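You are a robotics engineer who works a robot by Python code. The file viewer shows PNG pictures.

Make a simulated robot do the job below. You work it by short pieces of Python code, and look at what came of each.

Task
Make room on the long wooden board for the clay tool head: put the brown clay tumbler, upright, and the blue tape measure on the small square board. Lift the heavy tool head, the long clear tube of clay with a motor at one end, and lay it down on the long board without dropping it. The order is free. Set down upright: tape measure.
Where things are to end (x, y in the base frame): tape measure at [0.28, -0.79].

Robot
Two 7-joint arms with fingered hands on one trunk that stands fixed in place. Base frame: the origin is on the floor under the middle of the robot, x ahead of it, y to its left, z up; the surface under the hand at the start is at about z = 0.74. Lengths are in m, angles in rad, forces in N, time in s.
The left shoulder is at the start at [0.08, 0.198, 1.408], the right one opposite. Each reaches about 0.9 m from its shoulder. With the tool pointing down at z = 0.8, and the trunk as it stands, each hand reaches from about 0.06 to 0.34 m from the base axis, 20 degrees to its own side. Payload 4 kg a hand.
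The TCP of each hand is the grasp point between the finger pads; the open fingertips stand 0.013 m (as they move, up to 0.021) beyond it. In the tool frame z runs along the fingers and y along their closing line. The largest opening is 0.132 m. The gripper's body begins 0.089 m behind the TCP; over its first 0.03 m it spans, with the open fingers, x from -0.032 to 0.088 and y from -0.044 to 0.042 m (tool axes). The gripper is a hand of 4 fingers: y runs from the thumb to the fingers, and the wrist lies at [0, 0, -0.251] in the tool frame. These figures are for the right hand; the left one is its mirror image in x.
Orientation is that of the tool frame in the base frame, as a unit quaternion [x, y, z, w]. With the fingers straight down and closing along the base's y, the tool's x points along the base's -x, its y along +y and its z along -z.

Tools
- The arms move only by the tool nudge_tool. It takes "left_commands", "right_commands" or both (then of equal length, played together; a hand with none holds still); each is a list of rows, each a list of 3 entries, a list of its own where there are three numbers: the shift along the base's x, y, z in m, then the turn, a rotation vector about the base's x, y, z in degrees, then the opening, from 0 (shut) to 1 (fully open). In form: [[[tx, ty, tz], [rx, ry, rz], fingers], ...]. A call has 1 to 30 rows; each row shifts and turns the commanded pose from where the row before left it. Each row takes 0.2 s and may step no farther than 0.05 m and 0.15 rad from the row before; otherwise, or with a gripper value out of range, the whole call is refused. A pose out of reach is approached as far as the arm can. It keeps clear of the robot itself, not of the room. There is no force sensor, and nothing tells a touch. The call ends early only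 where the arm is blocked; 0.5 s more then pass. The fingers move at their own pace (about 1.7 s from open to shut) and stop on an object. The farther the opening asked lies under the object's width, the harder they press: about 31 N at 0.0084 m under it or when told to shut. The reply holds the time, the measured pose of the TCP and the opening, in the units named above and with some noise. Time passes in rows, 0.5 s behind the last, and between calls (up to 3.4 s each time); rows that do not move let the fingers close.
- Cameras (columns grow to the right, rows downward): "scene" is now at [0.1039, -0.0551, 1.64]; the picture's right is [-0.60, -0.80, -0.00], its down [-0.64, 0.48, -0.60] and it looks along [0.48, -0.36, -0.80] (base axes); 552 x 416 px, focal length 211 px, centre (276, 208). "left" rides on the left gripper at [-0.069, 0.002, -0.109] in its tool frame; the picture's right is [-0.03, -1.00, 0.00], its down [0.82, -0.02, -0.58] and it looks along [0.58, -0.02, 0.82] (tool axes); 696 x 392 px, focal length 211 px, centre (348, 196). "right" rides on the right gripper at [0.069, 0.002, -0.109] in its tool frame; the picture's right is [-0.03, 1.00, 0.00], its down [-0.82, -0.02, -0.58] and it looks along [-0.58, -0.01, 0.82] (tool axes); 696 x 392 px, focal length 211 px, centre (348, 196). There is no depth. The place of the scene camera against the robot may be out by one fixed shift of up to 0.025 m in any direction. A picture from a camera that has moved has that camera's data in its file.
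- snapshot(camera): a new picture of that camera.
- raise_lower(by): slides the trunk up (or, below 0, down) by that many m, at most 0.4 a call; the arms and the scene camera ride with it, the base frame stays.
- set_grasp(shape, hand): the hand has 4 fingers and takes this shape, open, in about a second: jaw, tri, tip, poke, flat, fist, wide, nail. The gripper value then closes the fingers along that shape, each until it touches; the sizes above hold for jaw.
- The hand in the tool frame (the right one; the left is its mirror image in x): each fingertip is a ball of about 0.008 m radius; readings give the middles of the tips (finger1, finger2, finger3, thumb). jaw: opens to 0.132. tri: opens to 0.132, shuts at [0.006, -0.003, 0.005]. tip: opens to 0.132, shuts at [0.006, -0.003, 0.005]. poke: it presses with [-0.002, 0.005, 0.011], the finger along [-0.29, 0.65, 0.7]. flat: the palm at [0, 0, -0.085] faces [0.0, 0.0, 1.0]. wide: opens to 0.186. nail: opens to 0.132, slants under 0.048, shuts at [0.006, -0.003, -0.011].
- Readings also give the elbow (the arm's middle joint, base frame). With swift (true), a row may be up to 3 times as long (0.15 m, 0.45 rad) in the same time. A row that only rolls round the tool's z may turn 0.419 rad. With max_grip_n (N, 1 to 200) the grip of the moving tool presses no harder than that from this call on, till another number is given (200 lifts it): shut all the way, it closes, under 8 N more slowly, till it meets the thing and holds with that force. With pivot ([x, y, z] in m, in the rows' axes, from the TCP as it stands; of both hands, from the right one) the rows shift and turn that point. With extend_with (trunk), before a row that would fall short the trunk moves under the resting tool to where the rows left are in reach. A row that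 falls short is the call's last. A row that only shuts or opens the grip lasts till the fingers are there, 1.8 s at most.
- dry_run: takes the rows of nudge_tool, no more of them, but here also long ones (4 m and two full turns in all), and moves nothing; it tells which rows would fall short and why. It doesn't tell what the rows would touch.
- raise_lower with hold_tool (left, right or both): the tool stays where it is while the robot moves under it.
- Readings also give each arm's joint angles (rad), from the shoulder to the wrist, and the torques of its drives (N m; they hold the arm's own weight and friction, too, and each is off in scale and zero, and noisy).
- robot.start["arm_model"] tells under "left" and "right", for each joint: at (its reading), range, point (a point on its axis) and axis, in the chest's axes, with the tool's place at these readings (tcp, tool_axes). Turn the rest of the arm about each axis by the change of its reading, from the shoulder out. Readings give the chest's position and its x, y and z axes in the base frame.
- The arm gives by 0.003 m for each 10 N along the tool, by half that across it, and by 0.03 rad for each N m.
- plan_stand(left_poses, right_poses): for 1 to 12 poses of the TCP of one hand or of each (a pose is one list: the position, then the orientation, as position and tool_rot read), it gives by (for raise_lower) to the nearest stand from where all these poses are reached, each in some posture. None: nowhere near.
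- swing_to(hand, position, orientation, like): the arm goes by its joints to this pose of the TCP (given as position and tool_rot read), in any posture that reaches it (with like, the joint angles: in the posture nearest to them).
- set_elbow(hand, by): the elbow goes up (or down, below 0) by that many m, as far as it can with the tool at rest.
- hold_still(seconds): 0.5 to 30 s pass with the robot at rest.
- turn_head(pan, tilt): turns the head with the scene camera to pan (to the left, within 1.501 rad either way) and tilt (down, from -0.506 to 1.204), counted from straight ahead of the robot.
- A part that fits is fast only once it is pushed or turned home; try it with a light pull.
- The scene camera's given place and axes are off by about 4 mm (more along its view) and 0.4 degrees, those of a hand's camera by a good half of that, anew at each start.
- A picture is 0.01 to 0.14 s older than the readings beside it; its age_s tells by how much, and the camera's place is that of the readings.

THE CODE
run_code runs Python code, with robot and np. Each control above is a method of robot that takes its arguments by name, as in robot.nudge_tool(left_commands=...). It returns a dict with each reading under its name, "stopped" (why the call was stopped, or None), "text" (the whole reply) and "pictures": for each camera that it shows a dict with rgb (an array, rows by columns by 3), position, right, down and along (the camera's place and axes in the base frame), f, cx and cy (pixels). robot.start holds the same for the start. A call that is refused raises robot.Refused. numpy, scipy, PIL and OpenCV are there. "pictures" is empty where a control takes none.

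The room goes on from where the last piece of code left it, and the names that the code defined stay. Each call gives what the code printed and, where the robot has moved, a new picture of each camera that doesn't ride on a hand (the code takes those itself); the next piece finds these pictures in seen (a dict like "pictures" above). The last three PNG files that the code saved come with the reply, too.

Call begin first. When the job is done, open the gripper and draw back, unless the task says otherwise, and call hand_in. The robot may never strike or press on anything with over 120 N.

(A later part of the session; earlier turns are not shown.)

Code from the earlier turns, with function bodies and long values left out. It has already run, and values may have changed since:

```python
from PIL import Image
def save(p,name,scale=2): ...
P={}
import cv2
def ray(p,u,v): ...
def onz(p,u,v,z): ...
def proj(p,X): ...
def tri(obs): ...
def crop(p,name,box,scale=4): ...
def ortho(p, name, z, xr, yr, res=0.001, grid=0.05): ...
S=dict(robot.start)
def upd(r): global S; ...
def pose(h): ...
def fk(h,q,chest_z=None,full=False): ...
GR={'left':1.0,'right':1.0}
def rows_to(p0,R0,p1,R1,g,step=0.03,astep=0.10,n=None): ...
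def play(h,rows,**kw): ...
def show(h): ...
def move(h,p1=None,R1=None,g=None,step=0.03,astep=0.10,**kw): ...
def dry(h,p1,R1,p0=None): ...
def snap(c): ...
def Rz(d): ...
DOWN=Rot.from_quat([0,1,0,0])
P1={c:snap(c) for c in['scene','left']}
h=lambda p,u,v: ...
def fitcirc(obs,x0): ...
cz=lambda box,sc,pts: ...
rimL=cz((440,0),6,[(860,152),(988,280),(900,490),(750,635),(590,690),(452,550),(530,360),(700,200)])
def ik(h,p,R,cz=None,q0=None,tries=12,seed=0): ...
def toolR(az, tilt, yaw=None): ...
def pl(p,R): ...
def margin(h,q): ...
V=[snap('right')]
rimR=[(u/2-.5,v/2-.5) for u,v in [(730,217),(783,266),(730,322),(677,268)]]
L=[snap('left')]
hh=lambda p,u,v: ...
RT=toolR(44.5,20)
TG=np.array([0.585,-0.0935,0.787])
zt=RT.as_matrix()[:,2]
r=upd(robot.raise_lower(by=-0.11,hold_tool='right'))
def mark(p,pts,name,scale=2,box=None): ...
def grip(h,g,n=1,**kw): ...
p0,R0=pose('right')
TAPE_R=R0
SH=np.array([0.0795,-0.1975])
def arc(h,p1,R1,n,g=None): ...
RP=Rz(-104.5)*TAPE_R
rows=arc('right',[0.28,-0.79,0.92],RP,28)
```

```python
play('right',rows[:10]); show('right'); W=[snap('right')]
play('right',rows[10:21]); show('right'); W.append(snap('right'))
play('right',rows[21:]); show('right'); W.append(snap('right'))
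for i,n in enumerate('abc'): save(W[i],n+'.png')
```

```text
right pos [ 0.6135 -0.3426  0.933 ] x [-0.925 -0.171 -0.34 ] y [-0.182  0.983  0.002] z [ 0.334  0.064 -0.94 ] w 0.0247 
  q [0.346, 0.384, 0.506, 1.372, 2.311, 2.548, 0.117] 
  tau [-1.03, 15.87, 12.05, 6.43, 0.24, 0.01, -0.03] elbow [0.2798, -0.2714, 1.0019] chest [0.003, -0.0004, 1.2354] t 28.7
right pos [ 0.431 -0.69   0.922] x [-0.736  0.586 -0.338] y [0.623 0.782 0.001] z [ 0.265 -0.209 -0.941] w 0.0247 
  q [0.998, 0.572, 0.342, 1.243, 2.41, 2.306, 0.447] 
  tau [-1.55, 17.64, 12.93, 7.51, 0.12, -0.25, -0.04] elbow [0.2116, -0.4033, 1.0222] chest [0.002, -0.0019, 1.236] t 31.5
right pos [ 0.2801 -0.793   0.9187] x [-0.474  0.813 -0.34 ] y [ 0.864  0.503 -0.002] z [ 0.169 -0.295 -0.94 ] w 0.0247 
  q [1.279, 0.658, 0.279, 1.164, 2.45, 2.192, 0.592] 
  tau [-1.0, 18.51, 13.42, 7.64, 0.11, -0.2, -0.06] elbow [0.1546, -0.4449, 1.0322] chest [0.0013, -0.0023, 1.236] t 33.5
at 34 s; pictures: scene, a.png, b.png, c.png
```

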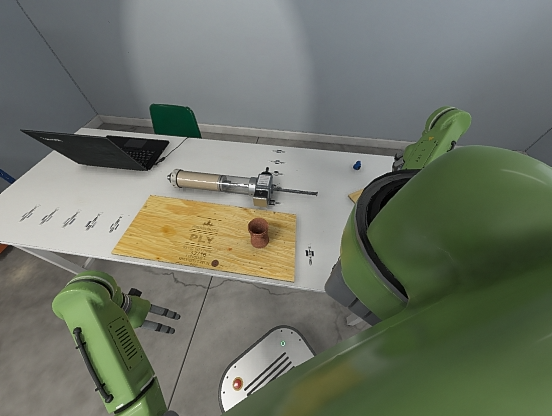

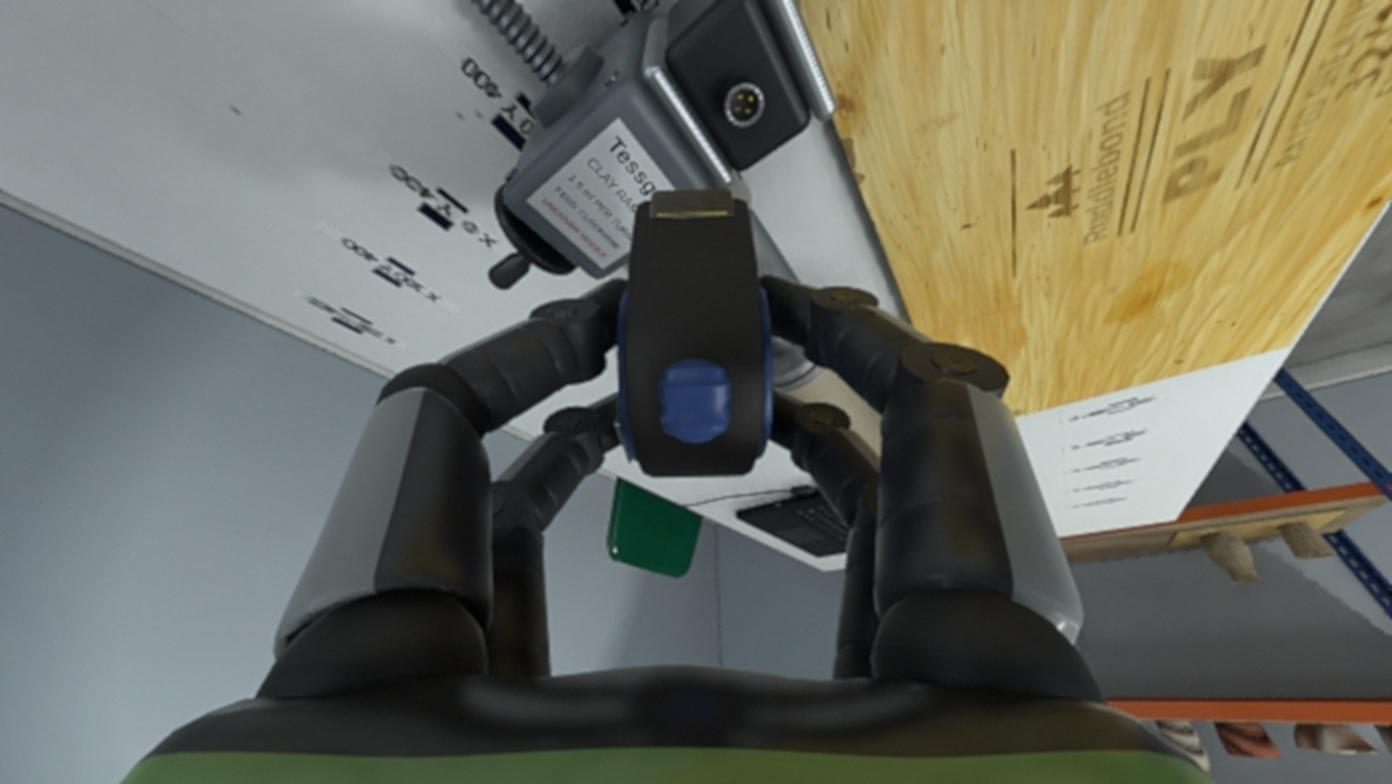

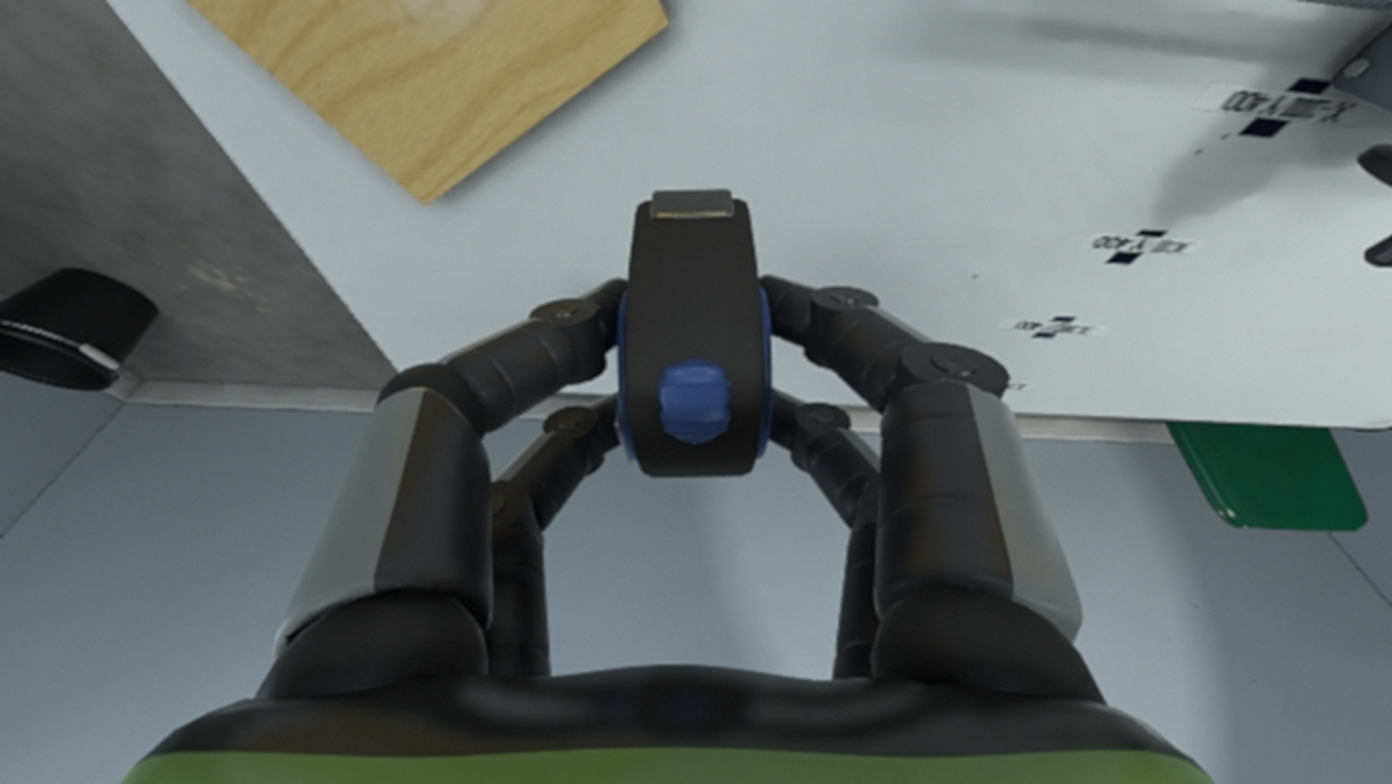

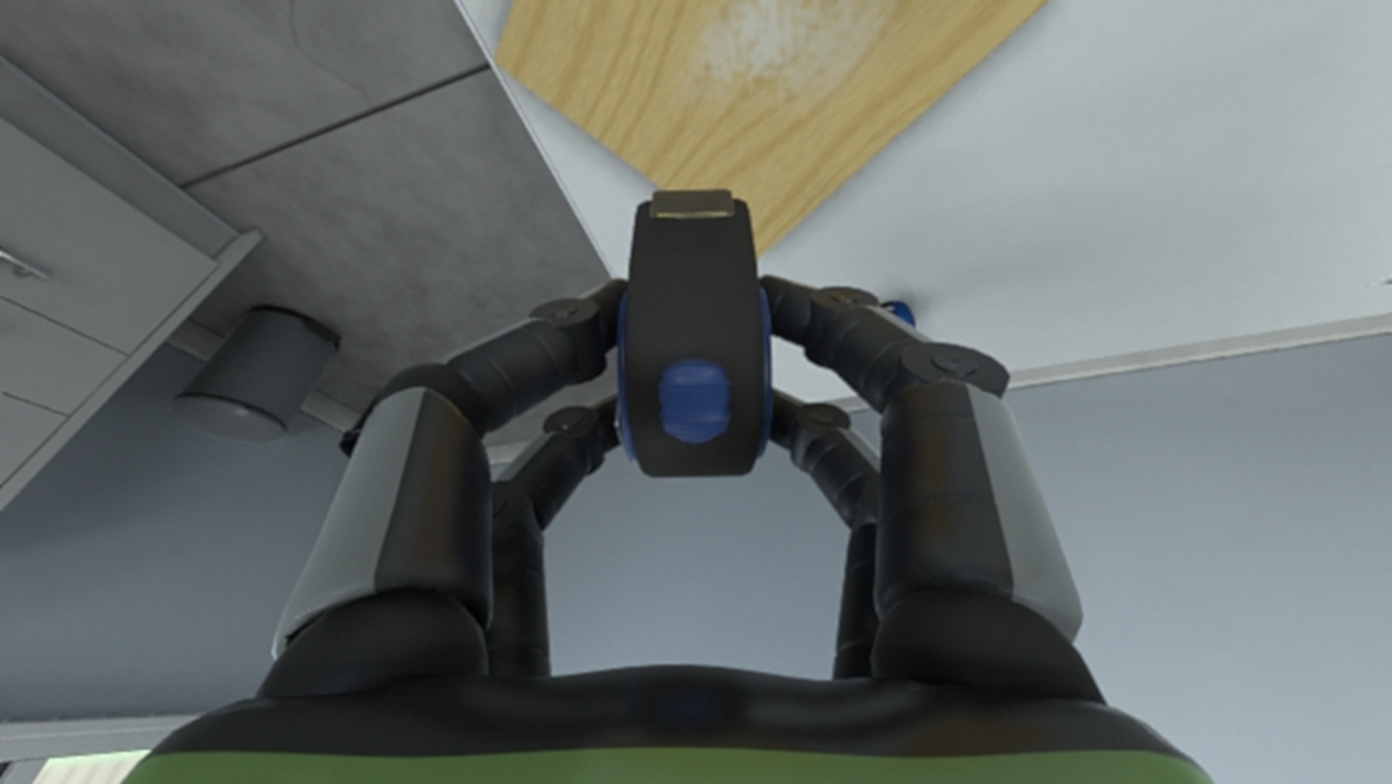

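```python
print(tri([hh(W[1],424,206),hh(P['right'],226,279),hh(L[0],194,701),hh(P1['left'],252,630)]))
print(tri([hh(W[1],424,206),hh(P['right'],226,279)]))
print(tri([hh(W[2],494,62),hh(P['right'],100,21),hh(L[0],46,657),hh(P1['left'],128,583)]))
print(tri([hh(W[2],494,62),hh(P['right'],100,21)]))
print(tri([hh(W[1],668,24),hh(L[0],258,668),hh(P1['left'],306,598)]))
for z in (0.748,0.752,0.756):
    print(z,onz(*hh(W[1],424,206),z),onz(*hh(P['right'],226,279),z),onz(*hh(W[2],494,62),z),onz(*hh(P['right'],100,21),z),onz(*hh(W[1],668,24),z),onz(*hh(P['right'],388,76),z))
crop(P['right'],'a.png',(40,0,240,170),6)
crop(L[0],'b.png',(0,210,200,370),6)
```

```text
(array([ 0.361 , -0.854 ,  0.7467]), [array([2.7, 2.8]), array([1. , 0.7]), array([-1.2, -0.6]), array([-0.6, -0.2])])
(array([ 0.3569, -0.8451,  0.7553]), [array([-0.1,  0. ]), array([0.1, 0. ])])
(array([ 0.1862, -0.8178,  0.7492]), [array([3.7, 2.8]), array([2.4, 3.6]), array([-3.1, -0.4]), array([-0.5, -0.4])])
(array([ 0.1829, -0.8166,  0.7505]), [array([-0.2, -0.1]), array([0.1, 0.1])])
(array([ 0.3937, -0.6736,  0.7439]), [array([1.2, 2.4]), array([-2.6,  0.4]), array([ 1.6, -0.6])])
0.748 [ 0.3571 -0.8515  0.748 ] [ 0.3593 -0.8536  0.748 ] [ 0.1826 -0.8177  0.748 ] [ 0.1824 -0.8192  0.748 ] [ 0.391  -0.6725  0.748 ] [ 0.2165 -0.6397  0.748 ]
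0.752 [ 0.357  -0.8479  0.752 ] [ 0.3579 -0.849   0.752 ] [ 0.1833 -0.8158  0.752 ] [ 0.1829 -0.815   0.752 ] [ 0.3903 -0.6718  0.752 ] [ 0.2167 -0.6374  0.752 ]
0.756 [ 0.3569 -0.8443  0.756 ] [ 0.3566 -0.8444  0.756 ] [ 0.1841 -0.814   0.756 ] [ 0.1835 -0.8108  0.756 ] [ 0.3897 -0.671   0.756 ] [ 0.2169 -0.635   0.756 ]
at 34 s; pictures: a.png, b.png
```

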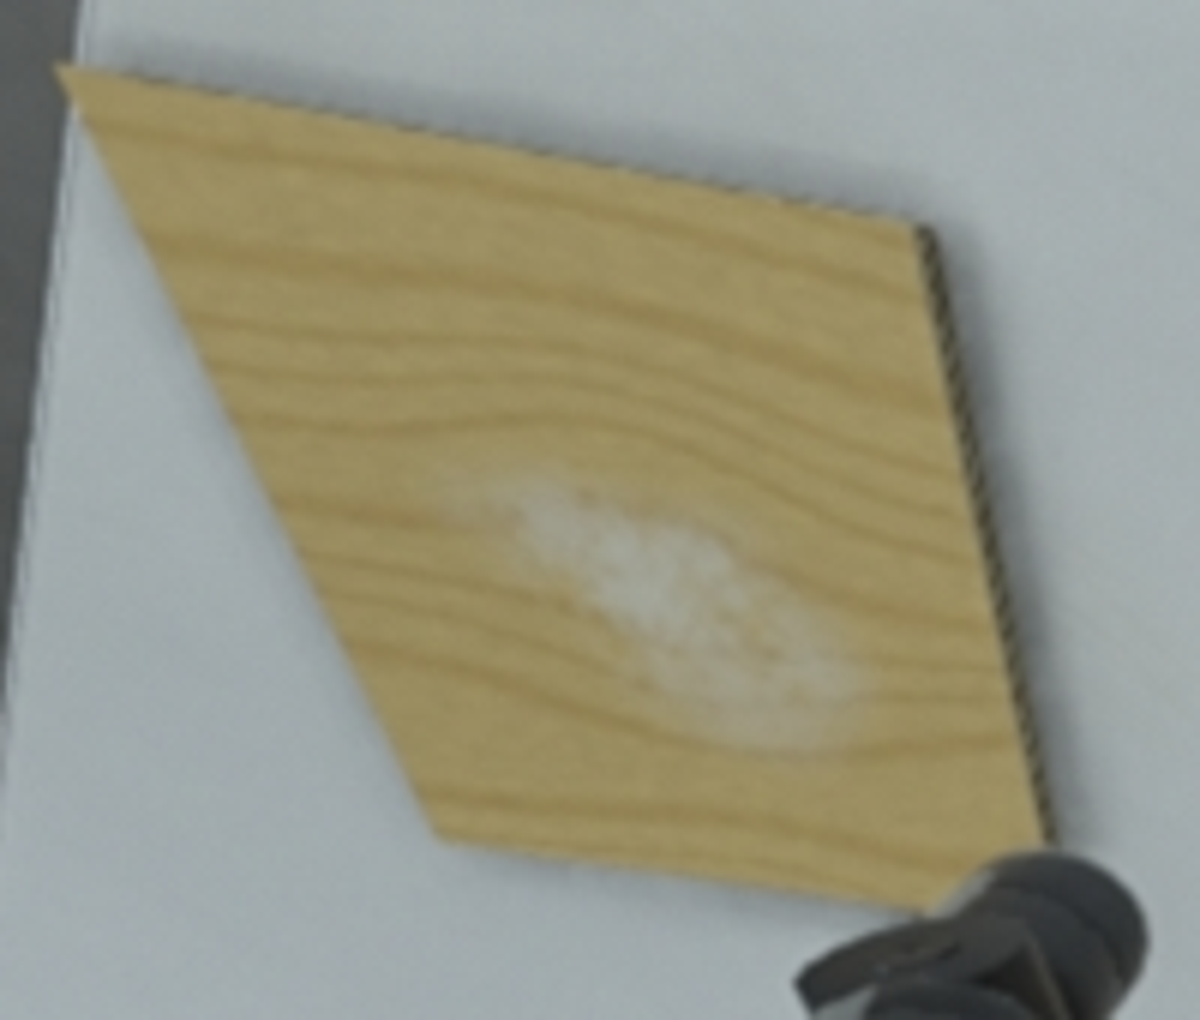

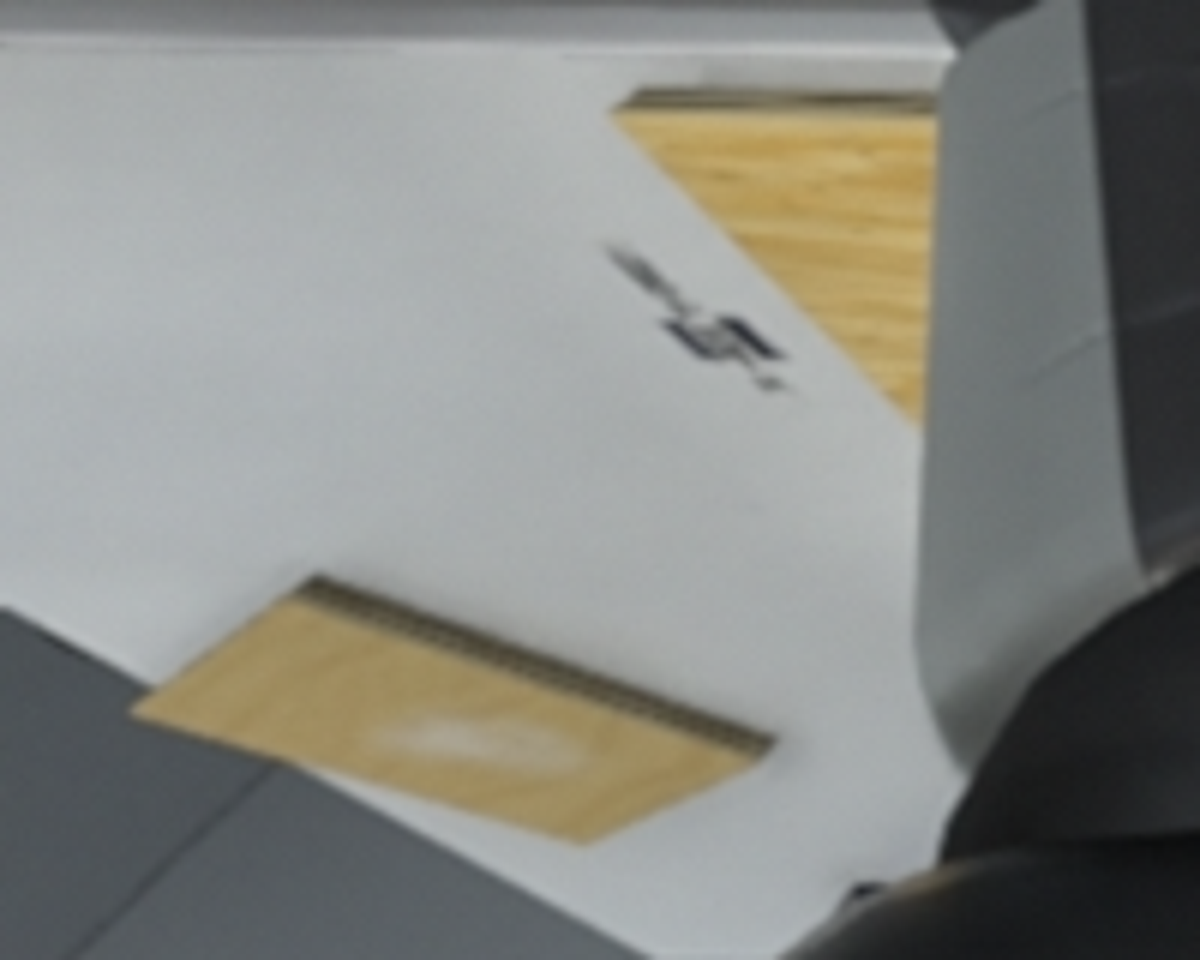

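```python
RP=Rz(-79.5)*TAPE_R
dry('right',[0.28,-0.79,0.78],RP)
move('right',[0.28,-0.79,0.84],RP,step=0.02,astep=0.06)
move('right',[0.28,-0.79,0.797],RP,step=0.01)
def stepz(h,dz,n=1):
    r=play(h,[[[0,0,dz/n],[0,0,0],GR[h]]]*n)
    print(np.round(S[h+'_position'],4),S[h+'_joint torques'],S[h+'_width'],np.round(pose(h)[1].as_matrix()[2],3))
for i in range(4): stepz('right',-0.002)
W.append(snap('right')); save(W[-1],'a.png')
```

```text
every row is in reach
right fingertips at the last pose, as now bent (base frame): [[0.281, -0.761, 0.769], [0.309, -0.781, 0.781], [0.285, -0.815, 0.781], [0.257, -0.795, 0.768]]
right pos [ 0.2804 -0.7878  0.8382] x [-0.766  0.542 -0.344] y [0.577 0.817 0.004] z [ 0.283 -0.195 -0.939] w 0.0247 
  q [1.339, 0.668, 0.164, 1.047, 2.728, 1.972, 0.243] 
  tau [-0.99, 18.41, 13.14, 8.05, 0.39, -0.02, -0.01] elbow [0.1383, -0.4454, 1.0161] chest [0.0012, -0.0023, 1.236] t 35.7
right pos [ 0.2796 -0.7904  0.798 ] x [-0.771  0.538 -0.341] y [ 0.573  0.819 -0.002] z [ 0.278 -0.197 -0.94 ] w 0.0251 
  q [1.337, 0.681, 0.099, 0.99, 2.801, 1.817, 0.284] 
  tau [-0.69, 18.9, 12.78, 7.85, 0.5, -0.19, -0.01] elbow [0.1384, -0.4406, 1.0113] chest [0.0011, -0.0023, 1.236] t 37.1
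[ 0.2806 -0.7909  0.796 ] [-1.04, 18.75, 12.97, 7.86, 0.46, -0.16, -0.02] 0.0251 [-0.341 -0.002 -0.94 ]
[ 0.2809 -0.7891  0.7946] [-0.96, 19.27, 12.92, 7.83, 0.45, -0.14, -0.01] 0.0251 [-0.341 -0.002 -0.94 ]
[ 0.2803 -0.7908  0.7917] [-0.86, 19.38, 12.81, 7.64, 0.46, -0.14, -0.03] 0.0251 [-0.341 -0.    -0.94 ]
[ 0.2798 -0.7901  0.791 ] [-0.9, 18.77, 12.87, 7.99, 0.49, -0.15, -0.03] 0.0251 [-0.341 -0.003 -0.94 ]
at 39 s; pictures: scene, a.png
```

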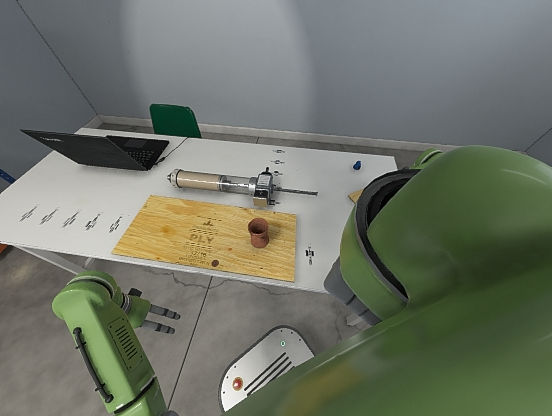

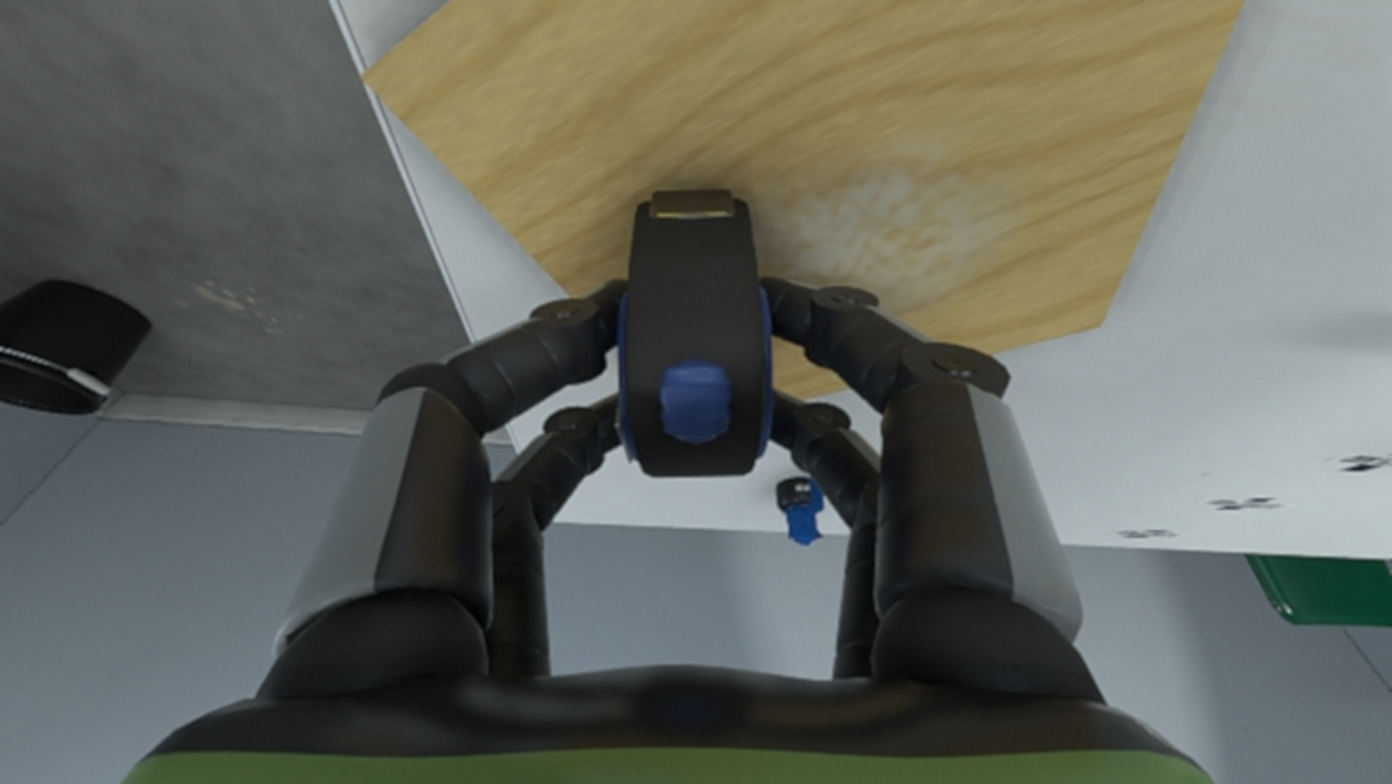

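```python
for i in range(6):
    stepz('right',-0.0015)
    if S['right_joint torques'][1]<17.3: break
W.append(snap('right')); save(W[-1],'a.png')
```

```text
[ 0.2796 -0.7916  0.7883] [-1.05, 18.61, 13.11, 7.85, 0.49, -0.18, -0.05] 0.0251 [-0.338 -0.003 -0.941]
[ 0.2809 -0.7902  0.7867] [-1.23, 18.66, 13.04, 7.9, 0.38, -0.05, 0.0] 0.0251 [-0.338 -0.003 -0.941]
[ 0.2809 -0.7903  0.7866] [0.0, 17.66, 11.77, 7.4, 0.26, -0.21, -0.1] 0.0251 [-0.343 -0.002 -0.939]
[ 0.2805 -0.7906  0.7863] [-0.64, 16.36, 10.23, 5.73, 0.13, -0.22, -0.01] 0.0252 [-0.346 -0.005 -0.938]
at 41 s; pictures: scene, a.png
```

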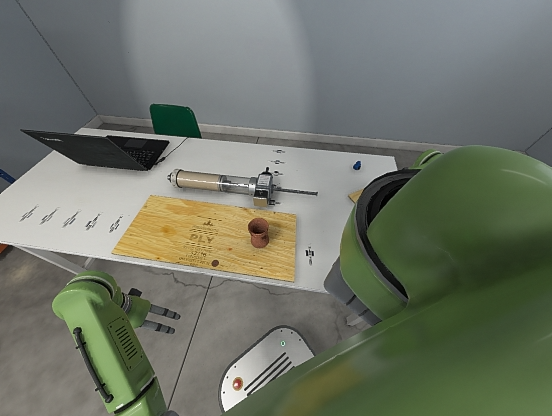

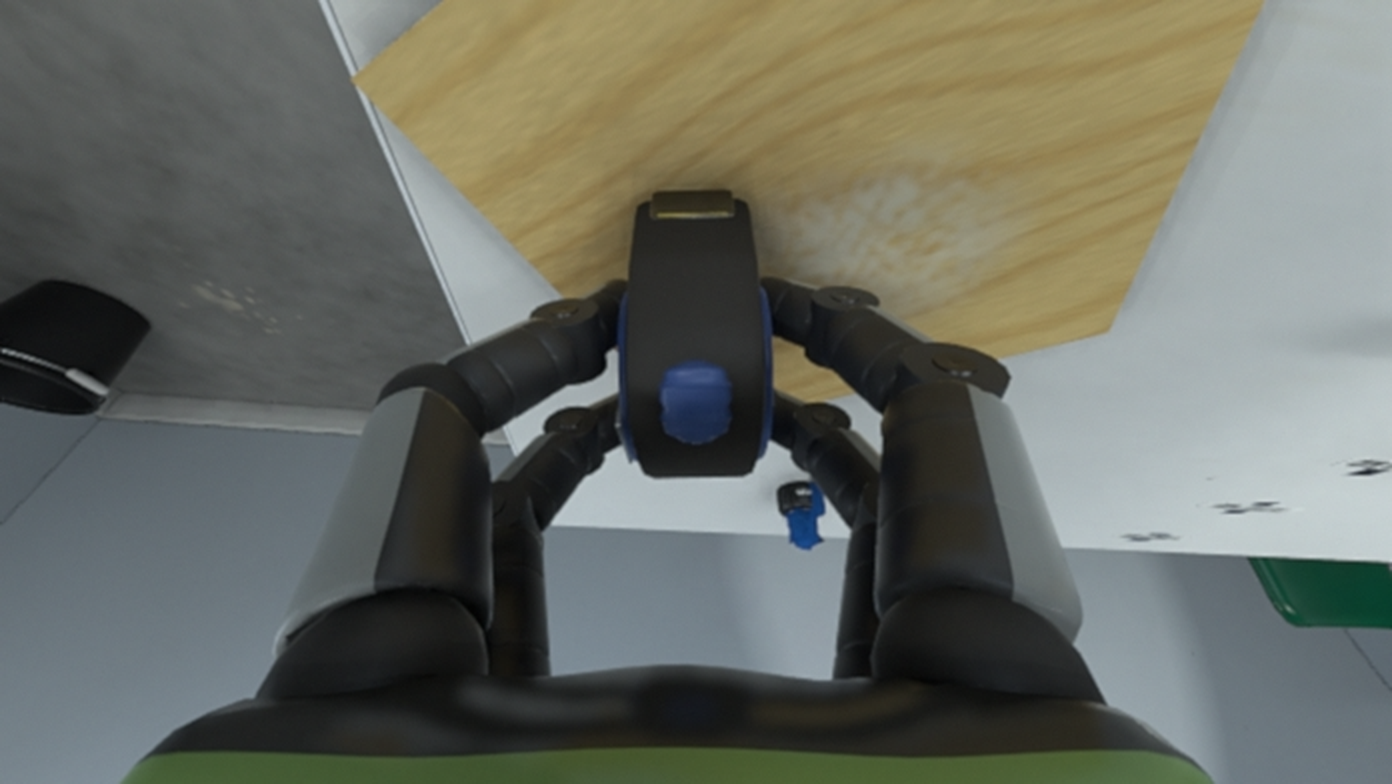

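```python
stepz('right',0.0005)
play('right',[[[0,0,0],[0,0,0],g] for g in (0.17,0.2,0.23,0.27,0.32,0.4,0.5,0.6)]); GR['right']=0.6; show('right')
p0,R0=pose('right'); zt=R0.as_matrix()[:,2]
move('right',p0-0.11*zt,step=0.015)
W.append(snap('right')); save(W[-1],'a.png')
```

```text
[ 0.2799 -0.7905  0.7863] [-0.92, 15.62, 10.56, 5.83, 0.06, 0.25, -0.05] 0.0253 [-0.341 -0.003 -0.94 ]
right pos [ 0.2803 -0.791   0.7843] x [-0.771  0.536 -0.343] y [ 0.572  0.821 -0.002] z [ 0.281 -0.197 -0.939] w 0.0781 
  q [1.337, 0.691, 0.075, 0.96, 2.827, 1.761, 0.302] 
  tau [-0.93, 17.47, 11.79, 6.65, 0.31, -0.08, -0.03] elbow [0.1374, -0.4403, 1.0117] chest [-0.0002, -0.0017, 1.2351] t 44.6
right pos [ 0.2482 -0.7694  0.8886] x [-0.772  0.537 -0.341] y [ 0.572  0.82  -0.002] z [ 0.279 -0.197 -0.94 ] w 0.0782 
  q [1.386, 0.564, 0.319, 1.175, 2.581, 2.248, 0.073] 
  tau [-1.43, 16.71, 11.32, 5.97, 0.26, 0.0, -0.1] elbow [0.124, -0.4359, 1.0165] chest [-0.0005, -0.0014, 1.2351] t 46.7
at 47 s; pictures: scene, a.png
```

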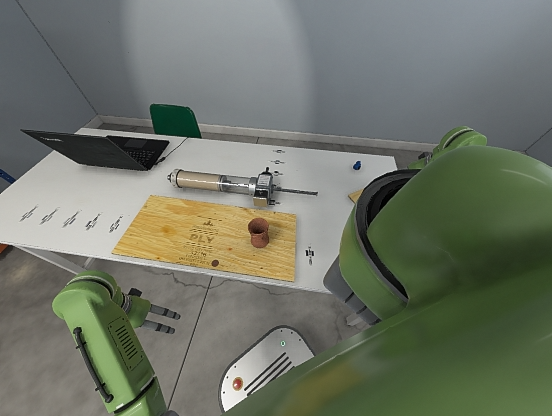

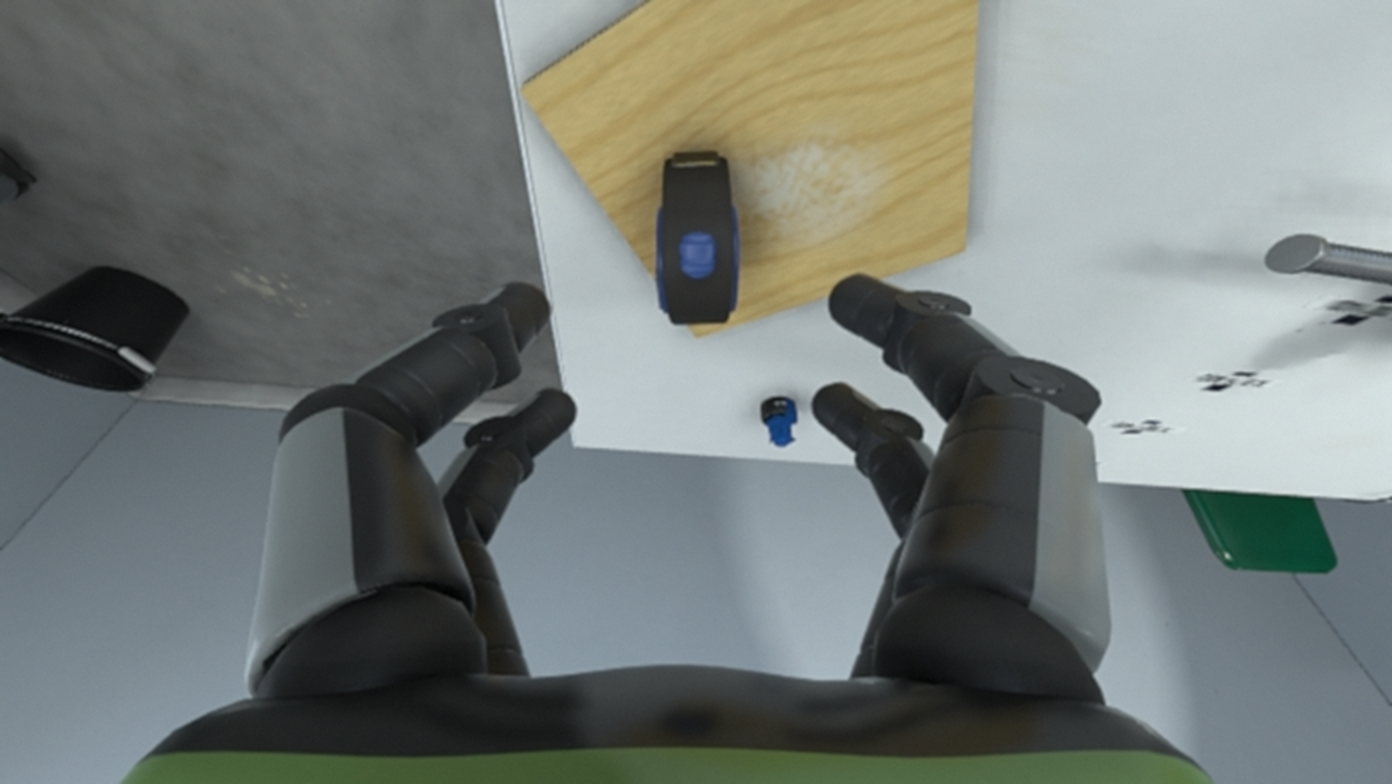

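```python
print('button',tri([hh(W[-1],696,254),hh(W[-2],695,402)]))
print('button on z',onz(*hh(W[-1],696,254),0.8112)+0.021*np.array([np.cos(np.radians(-35)),np.sin(np.radians(-35)),0]))
for czz in [1.38,1.34,1.30,1.26]:
  for tilt in [0,8,15]:
    out=[]
    for nm,p,R in [('pre',[0.439,-0.229,0.90],toolR(-10,tilt)),('pick',[0.439,-0.229,0.81],toolR(-10,tilt)),('mid',[0.42,-0.5,0.86],toolR(-45,tilt)),('above',[0.297,-0.70,0.90],toolR(-85,tilt)),('place',[0.297,-0.70,0.81],toolR(-85,tilt))]:
        e,q=ik('right',np.array(p),R,czz,tries=2)
        out.append('%s %.3f'%(nm,e))
    print(czz,tilt,out,q)
# tumbler profile from left view
pr=[]
for z in np.arange(0.755,0.853,0.01):
    pr.append(z)
p=P['left']
im=np.array(Image.fromarray(p['rgb']).crop((440,0,640,140)).resize((1200,840),Image.BICUBIC))
for z,rr in [(0.753,0.028),(0.775,0.031),(0.80,0.027),(0.82,0.029),(0.852,0.0354)]:
    a=np.linspace(0,2*np.pi,60); X=np.c_[0.4392+rr*np.cos(a),-0.2294+rr*np.sin(a),np.full(60,z)]
    u=((proj(p,X)-[440,0]+.5)*6).astype(np.int32); cv2.polylines(im,[u],True,(0,255,255),1)
Image.fromarray(im).save('a.png')
```

```text
button (array([ 0.2574, -0.7749,  0.8172]), [array([-0.8,  0. ]), array([1.6, 0. ])])
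button on z [ 0.2787 -0.7891  0.8112]
1.38 0 ['pre 0.000', 'pick 0.000', 'mid 0.000', 'above 0.000', 'place 0.000'] [ 1.1597  0.7939 -0.0808  0.6531  2.6521  1.6328  1.4056]
1.38 8 ['pre 0.000', 'pick 0.000', 'mid 0.000', 'above 0.000', 'place 0.000'] [1.1381 0.5771 0.0031 0.9131 2.6061 1.6276 1.4362]
1.38 15 ['pre 0.000', 'pick 0.000', 'mid 0.000', 'above 0.000', 'place 0.000'] [1.1172 0.4305 0.0769 1.0333 2.592  1.5429 1.4992]
1.34 0 ['pre 0.000', 'pick 0.000', 'mid 0.000', 'above 0.000', 'place 0.000'] [1.1597 0.6991 0.0065 0.8342 2.5471 1.8668 1.3006]
1.34 8 ['pre 0.000', 'pick 0.000', 'mid 0.000', 'above 0.000', 'place 0.000'] [1.1381 0.5271 0.068  1.0382 2.5249 1.8142 1.3474]
1.34 15 ['pre 0.000', 'pick 0.000', 'mid 0.000', 'above 0.000', 'place 0.000'] [1.1172 0.403  0.1113 1.1608 2.5221 1.7177 1.4135]
1.3 0 ['pre 0.000', 'pick 0.000', 'mid 0.000', 'above 0.000', 'place 0.000'] [1.1597 0.6546 0.0746 0.946  2.4454 2.0623 1.1989]
1.3 8 ['pre 0.000', 'pick 0.000', 'mid 0.000', 'above 0.000', 'place 0.000'] [1.1381 0.4983 0.1347 1.1227 2.4392 1.9867 1.2559]
1.3 15 ['pre 0.000', 'pick 0.000', 'mid 0.000', 'above 0.000', 'place 0.000'] [1.1172 0.3866 0.1614 1.2481 2.4467 1.8824 1.3259]
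1.26 0 ['pre 0.000', 'pick 0.000', 'mid 0.000', 'above 0.000', 'place 0.000'] [1.1596 0.6349 0.1376 1.0197 2.3349 2.247  1.0884]
1.26 8 ['pre 0.000', 'pick 0.000', 'mid 0.000', 'above 0.000', 'place 0.000'] [1.138  0.4813 0.2116 1.1726 2.3457 2.1523 1.1576]
1.26 15 ['pre 0.000', 'pick 0.000', 'mid 0.000', 'above 0.000', 'place 0.000'] [1.1171 0.3793 0.2236 1.3046 2.3631 2.0425 1.2324]
at 47 s; pictures: a.png
```

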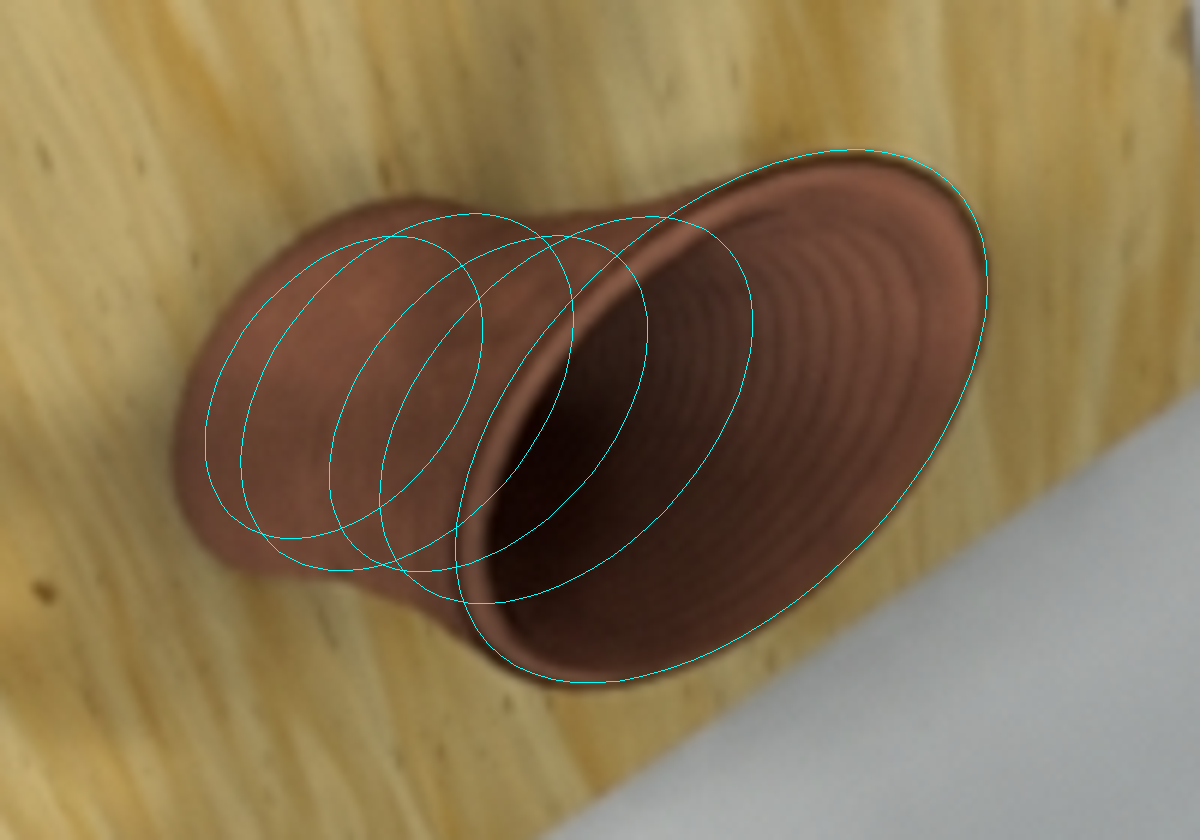

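```python
r=upd(robot.raise_lower(by=0.13)); show('right')
RU=Rz(-10)*DOWN
rows=arc('right',[0.4392,-0.2294,0.915],RU,22,g=0.8); GR['right']=0.8
print(robot.dry_run(right_commands=rows+[[[0,0,-0.11],[0,0,0],0.8]])['text'])
```

```text
right pos [ 0.2493 -0.7684  1.0177] x [-0.772  0.537 -0.341] y [ 0.572  0.82  -0.002] z [ 0.279 -0.197 -0.94 ] w 0.0782 
  q [1.384, 0.572, 0.304, 1.185, 2.576, 2.258, 0.068] 
  tau [-1.08, 16.57, 11.79, 6.78, 0.19, 0.07, -0.04] elbow [0.1258, -0.4347, 1.1441] chest [0.0024, -0.0023, 1.3638] t 48.8
every row is in reach
right fingertips at the last pose, as now bent (base frame): [[0.43, -0.18, 0.8], [0.465, -0.186, 0.8], [0.449, -0.279, 0.8], [0.414, -0.274, 0.8]]
at 49 s; pictures: scene
```

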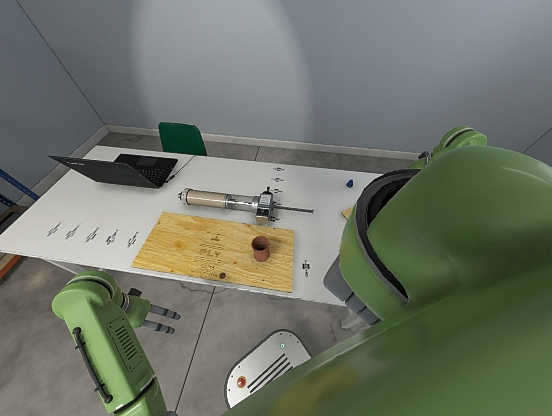

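```python
play('right',rows); show('right')
move('right',[0.4392,-0.2294,0.90],RU)
U=[snap('right')]
a=np.linspace(0,2*np.pi,12,endpoint=False)
mark(U[-1],np.c_[0.4392+0.0354*np.cos(a),-0.2294+0.0354*np.sin(a),np.full(12,0.8523)],'a.png')
```

```text
right pos [ 0.4399 -0.2291  0.9148] x [-0.985  0.175 -0.004] y [ 0.175  0.985 -0.002] z [ 0.004 -0.002 -1.   ] w 0.1042 
  q [0.086, -0.197, 0.613, 1.602, 1.988, 2.704, 0.508] 
  tau [-0.61, 8.24, 9.72, 5.98, 0.15, 0.11, -0.09] elbow [0.1436, -0.2057, 1.0648] chest [0.0014, -0.0006, 1.3719] t 53.9
right pos [ 0.4403 -0.229   0.9017] x [-0.985  0.175 -0.004] y [0.175 0.985 0.   ] z [ 0.004 -0.    -1.   ] w 0.1042 
  q [0.087, -0.168, 0.531, 1.627, 2.056, 2.627, 0.574] 
  tau [-1.27, 7.05, 9.59, 6.52, 0.13, -0.03, 0.0] elbow [0.1446, -0.2025, 1.0628] chest [0.0016, -0.0006, 1.372] t 54.4
at 54 s; pictures: scene, a.png
```

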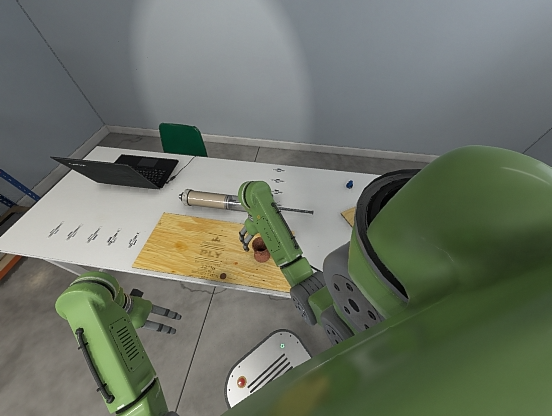

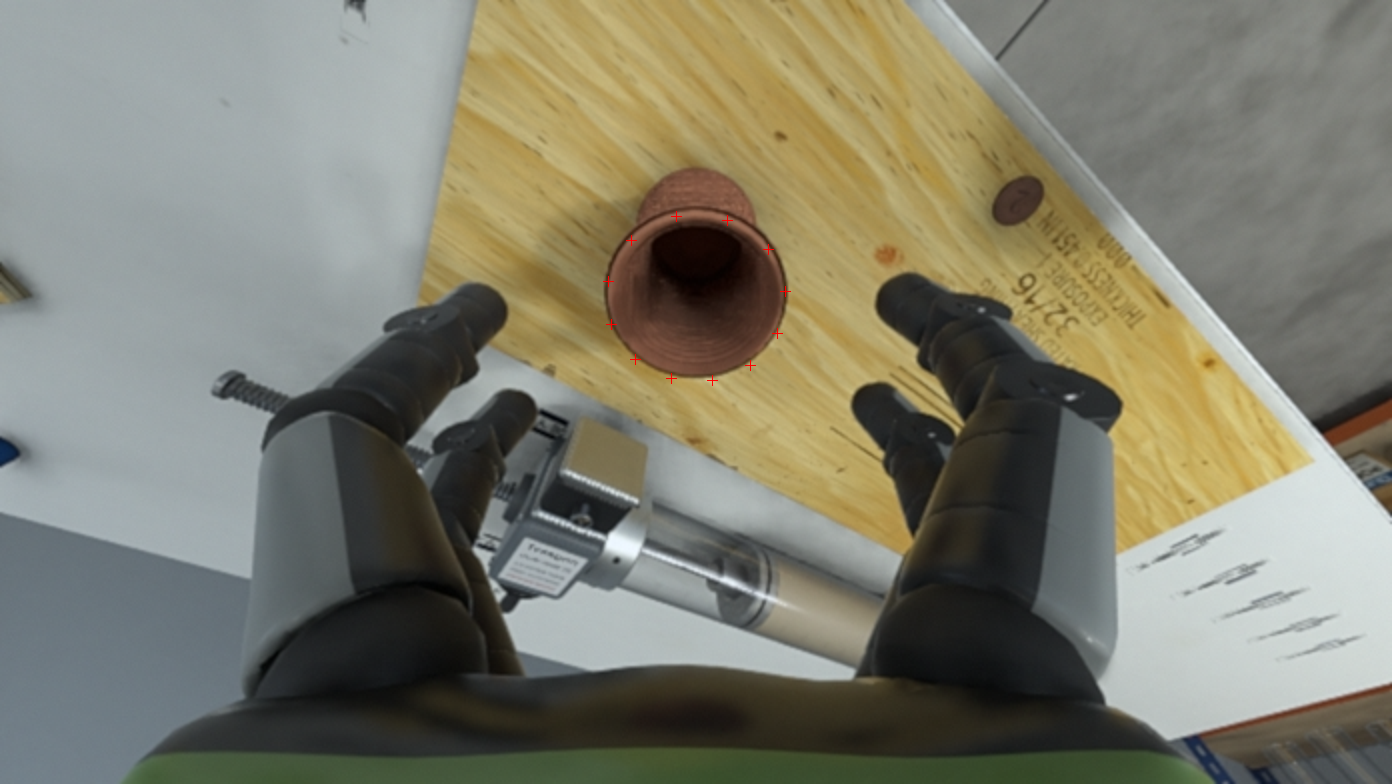

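```python
print(fitcirc([(P['left'],rimL),(V[0],rimR),(U[0],[(u/2-.5,v/2-.5) for u,v in [(696,207),(787,292),(696,377),(604,292)]])],[0.45,-0.23,0.85,0.035]))
move('right',[0.4375,-0.2292,0.812],RU,step=0.015)
U.append(snap('right')); save(U[-1],'a.png')
play('right',[[[0,0,0],[0,0,0],g] for g in (0.7,0.6,0.52,0.46,0.42,0.38,0.34,0.3)],max_grip_n=10)
grip('right',0.0,2)
U.append(snap('right')); save(U[-1],'b.png')
```

```text
(array([ 0.4386, -0.2295,  0.8518,  0.0356]), np.float64(0.0018969049170022706))
right pos [ 0.4356 -0.2278  0.8108] x [-0.986  0.167  0.006] y [0.167 0.986 0.005] z [-0.005  0.006 -1.   ] w 0.1042 
  q [0.091, -0.079, 0.248, 1.58, 2.379, 2.185, 0.88] 
  tau [-1.25, 7.21, 8.5, 6.65, 0.15, -0.02, -0.03] elbow [0.1352, -0.1993, 1.044] chest [0.0015, -0.0006, 1.372] t 56.0
right pos [ 0.4355 -0.2279  0.8107] x [-0.987  0.163  0.004] y [0.163 0.987 0.004] z [-0.004  0.004 -1.   ] w 0.0435 
  q [0.091, -0.08, 0.248, 1.583, 2.379, 2.183, 0.881] 
  tau [-0.89, 8.33, 8.88, 6.94, 0.06, 0.06, -0.02] elbow [0.1279, -0.2004, 1.0449] chest [0.0016, -0.0007, 1.3719] t 60.7
  tips [[0.0177, 0.0248, 0.0037], [-0.0182, 0.0303, 0.0055], [-0.0183, -0.0305, 0.0053], [0.0196, -0.0272, 0.0036]]
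at 61 s; pictures: scene, a.png, b.png
```

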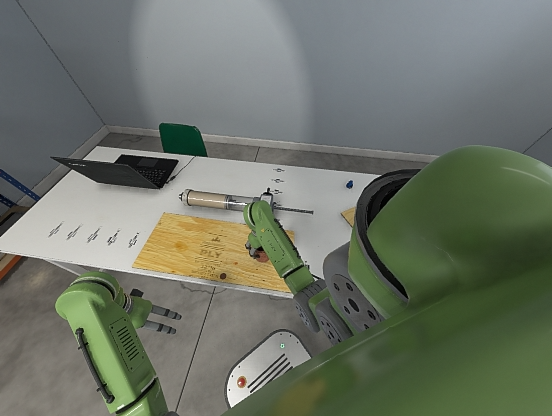

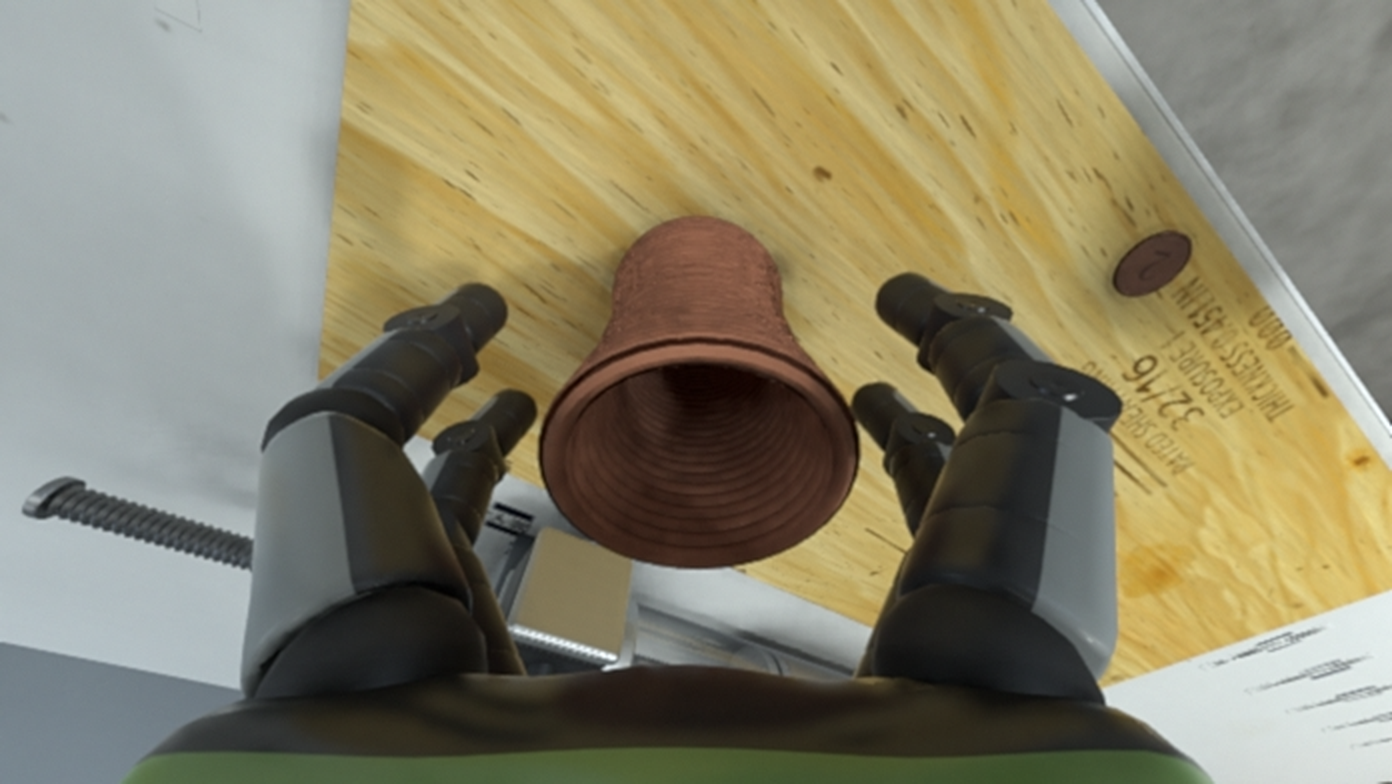

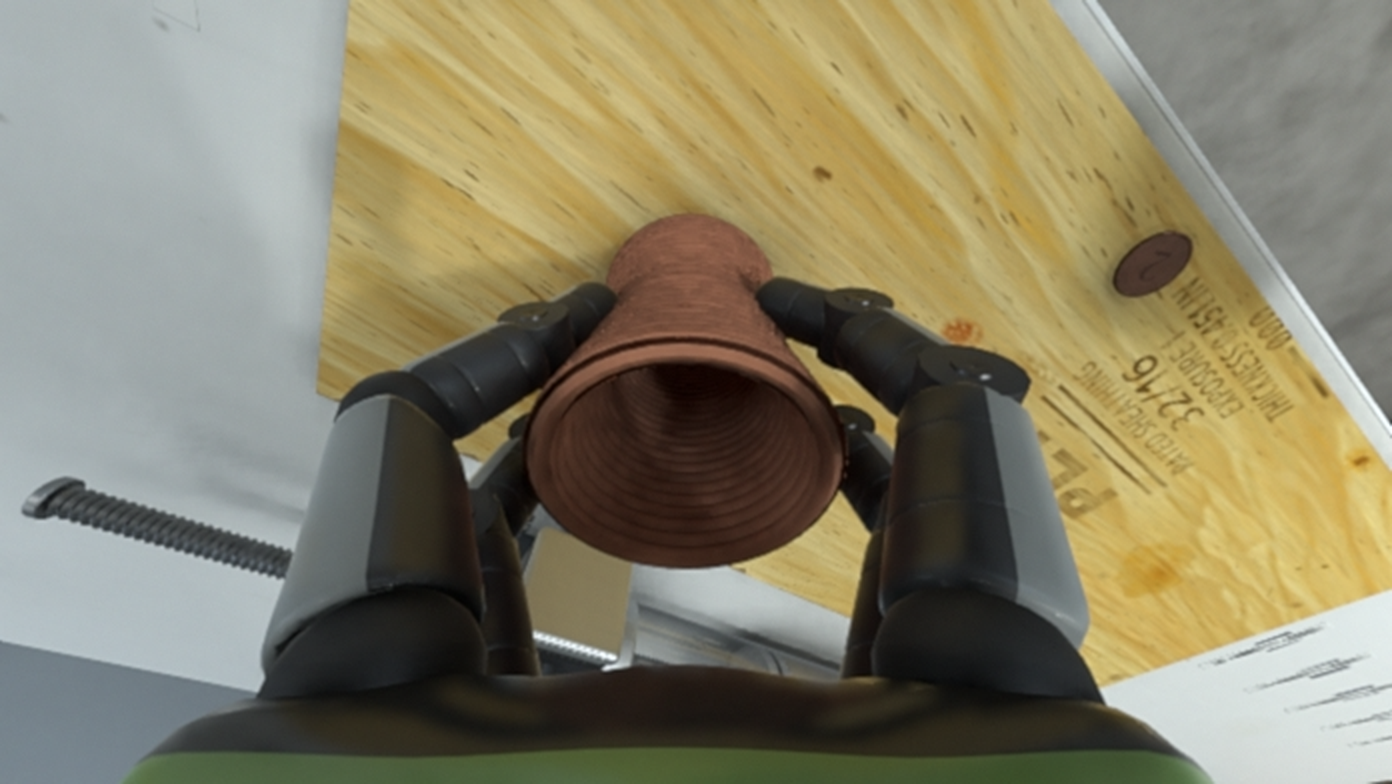

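```python
p0,R0=pose('right'); TUM_Z=p0[2]; TUM_R=R0
move('right',p0+[0,0,0.024],step=0.008)
move('right',p0+[0,0,0.095],R0,step=0.015)
print(S['right_fingertips'])
U.append(snap('right')); save(U[-1],'a.png')
RUP=Rz(-75)*TUM_R
rows=arc('right',[0.297,-0.703,0.90],RUP,26)
print(robot.dry_run(right_commands=rows+[[[0,0,-0.095],[0,0,0],0]])['text'])
```

```text
right pos [ 0.4358 -0.2304  0.8358] x [-0.987  0.163  0.004] y [0.163 0.987 0.004] z [-0.004  0.004 -1.   ] w 0.0435 
  q [0.094, -0.101, 0.305, 1.614, 2.306, 2.299, 0.805] 
  tau [-1.13, 8.68, 9.15, 6.71, 0.09, 0.08, -0.03] elbow [0.1342, -0.2023, 1.0473] chest [0.0016, -0.0006, 1.3719] t 62.7
right pos [ 0.4342 -0.2271  0.9053] x [-0.987  0.163  0.002] y [0.163 0.987 0.004] z [-0.002  0.004 -1.   ] w 0.0433 
  q [0.087, -0.187, 0.557, 1.63, 2.023, 2.67, 0.529] 
  tau [-1.32, 8.83, 9.62, 6.59, -0.01, 0.11, -0.02] elbow [0.1428, -0.1998, 1.062] chest [0.0014, -0.0006, 1.3719] t 64.1
[[0.0177, 0.0248, 0.0037], [-0.0182, 0.0303, 0.0055], [-0.0183, -0.0305, 0.0053], [0.0196, -0.0272, 0.0036]]
every row is in reach
right fingertips at the last pose, as now bent (base frame): [[0.321, -0.683, 0.801], [0.33, -0.718, 0.8], [0.269, -0.724, 0.8], [0.269, -0.687, 0.801]]
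at 64 s; pictures: scene, a.png
```

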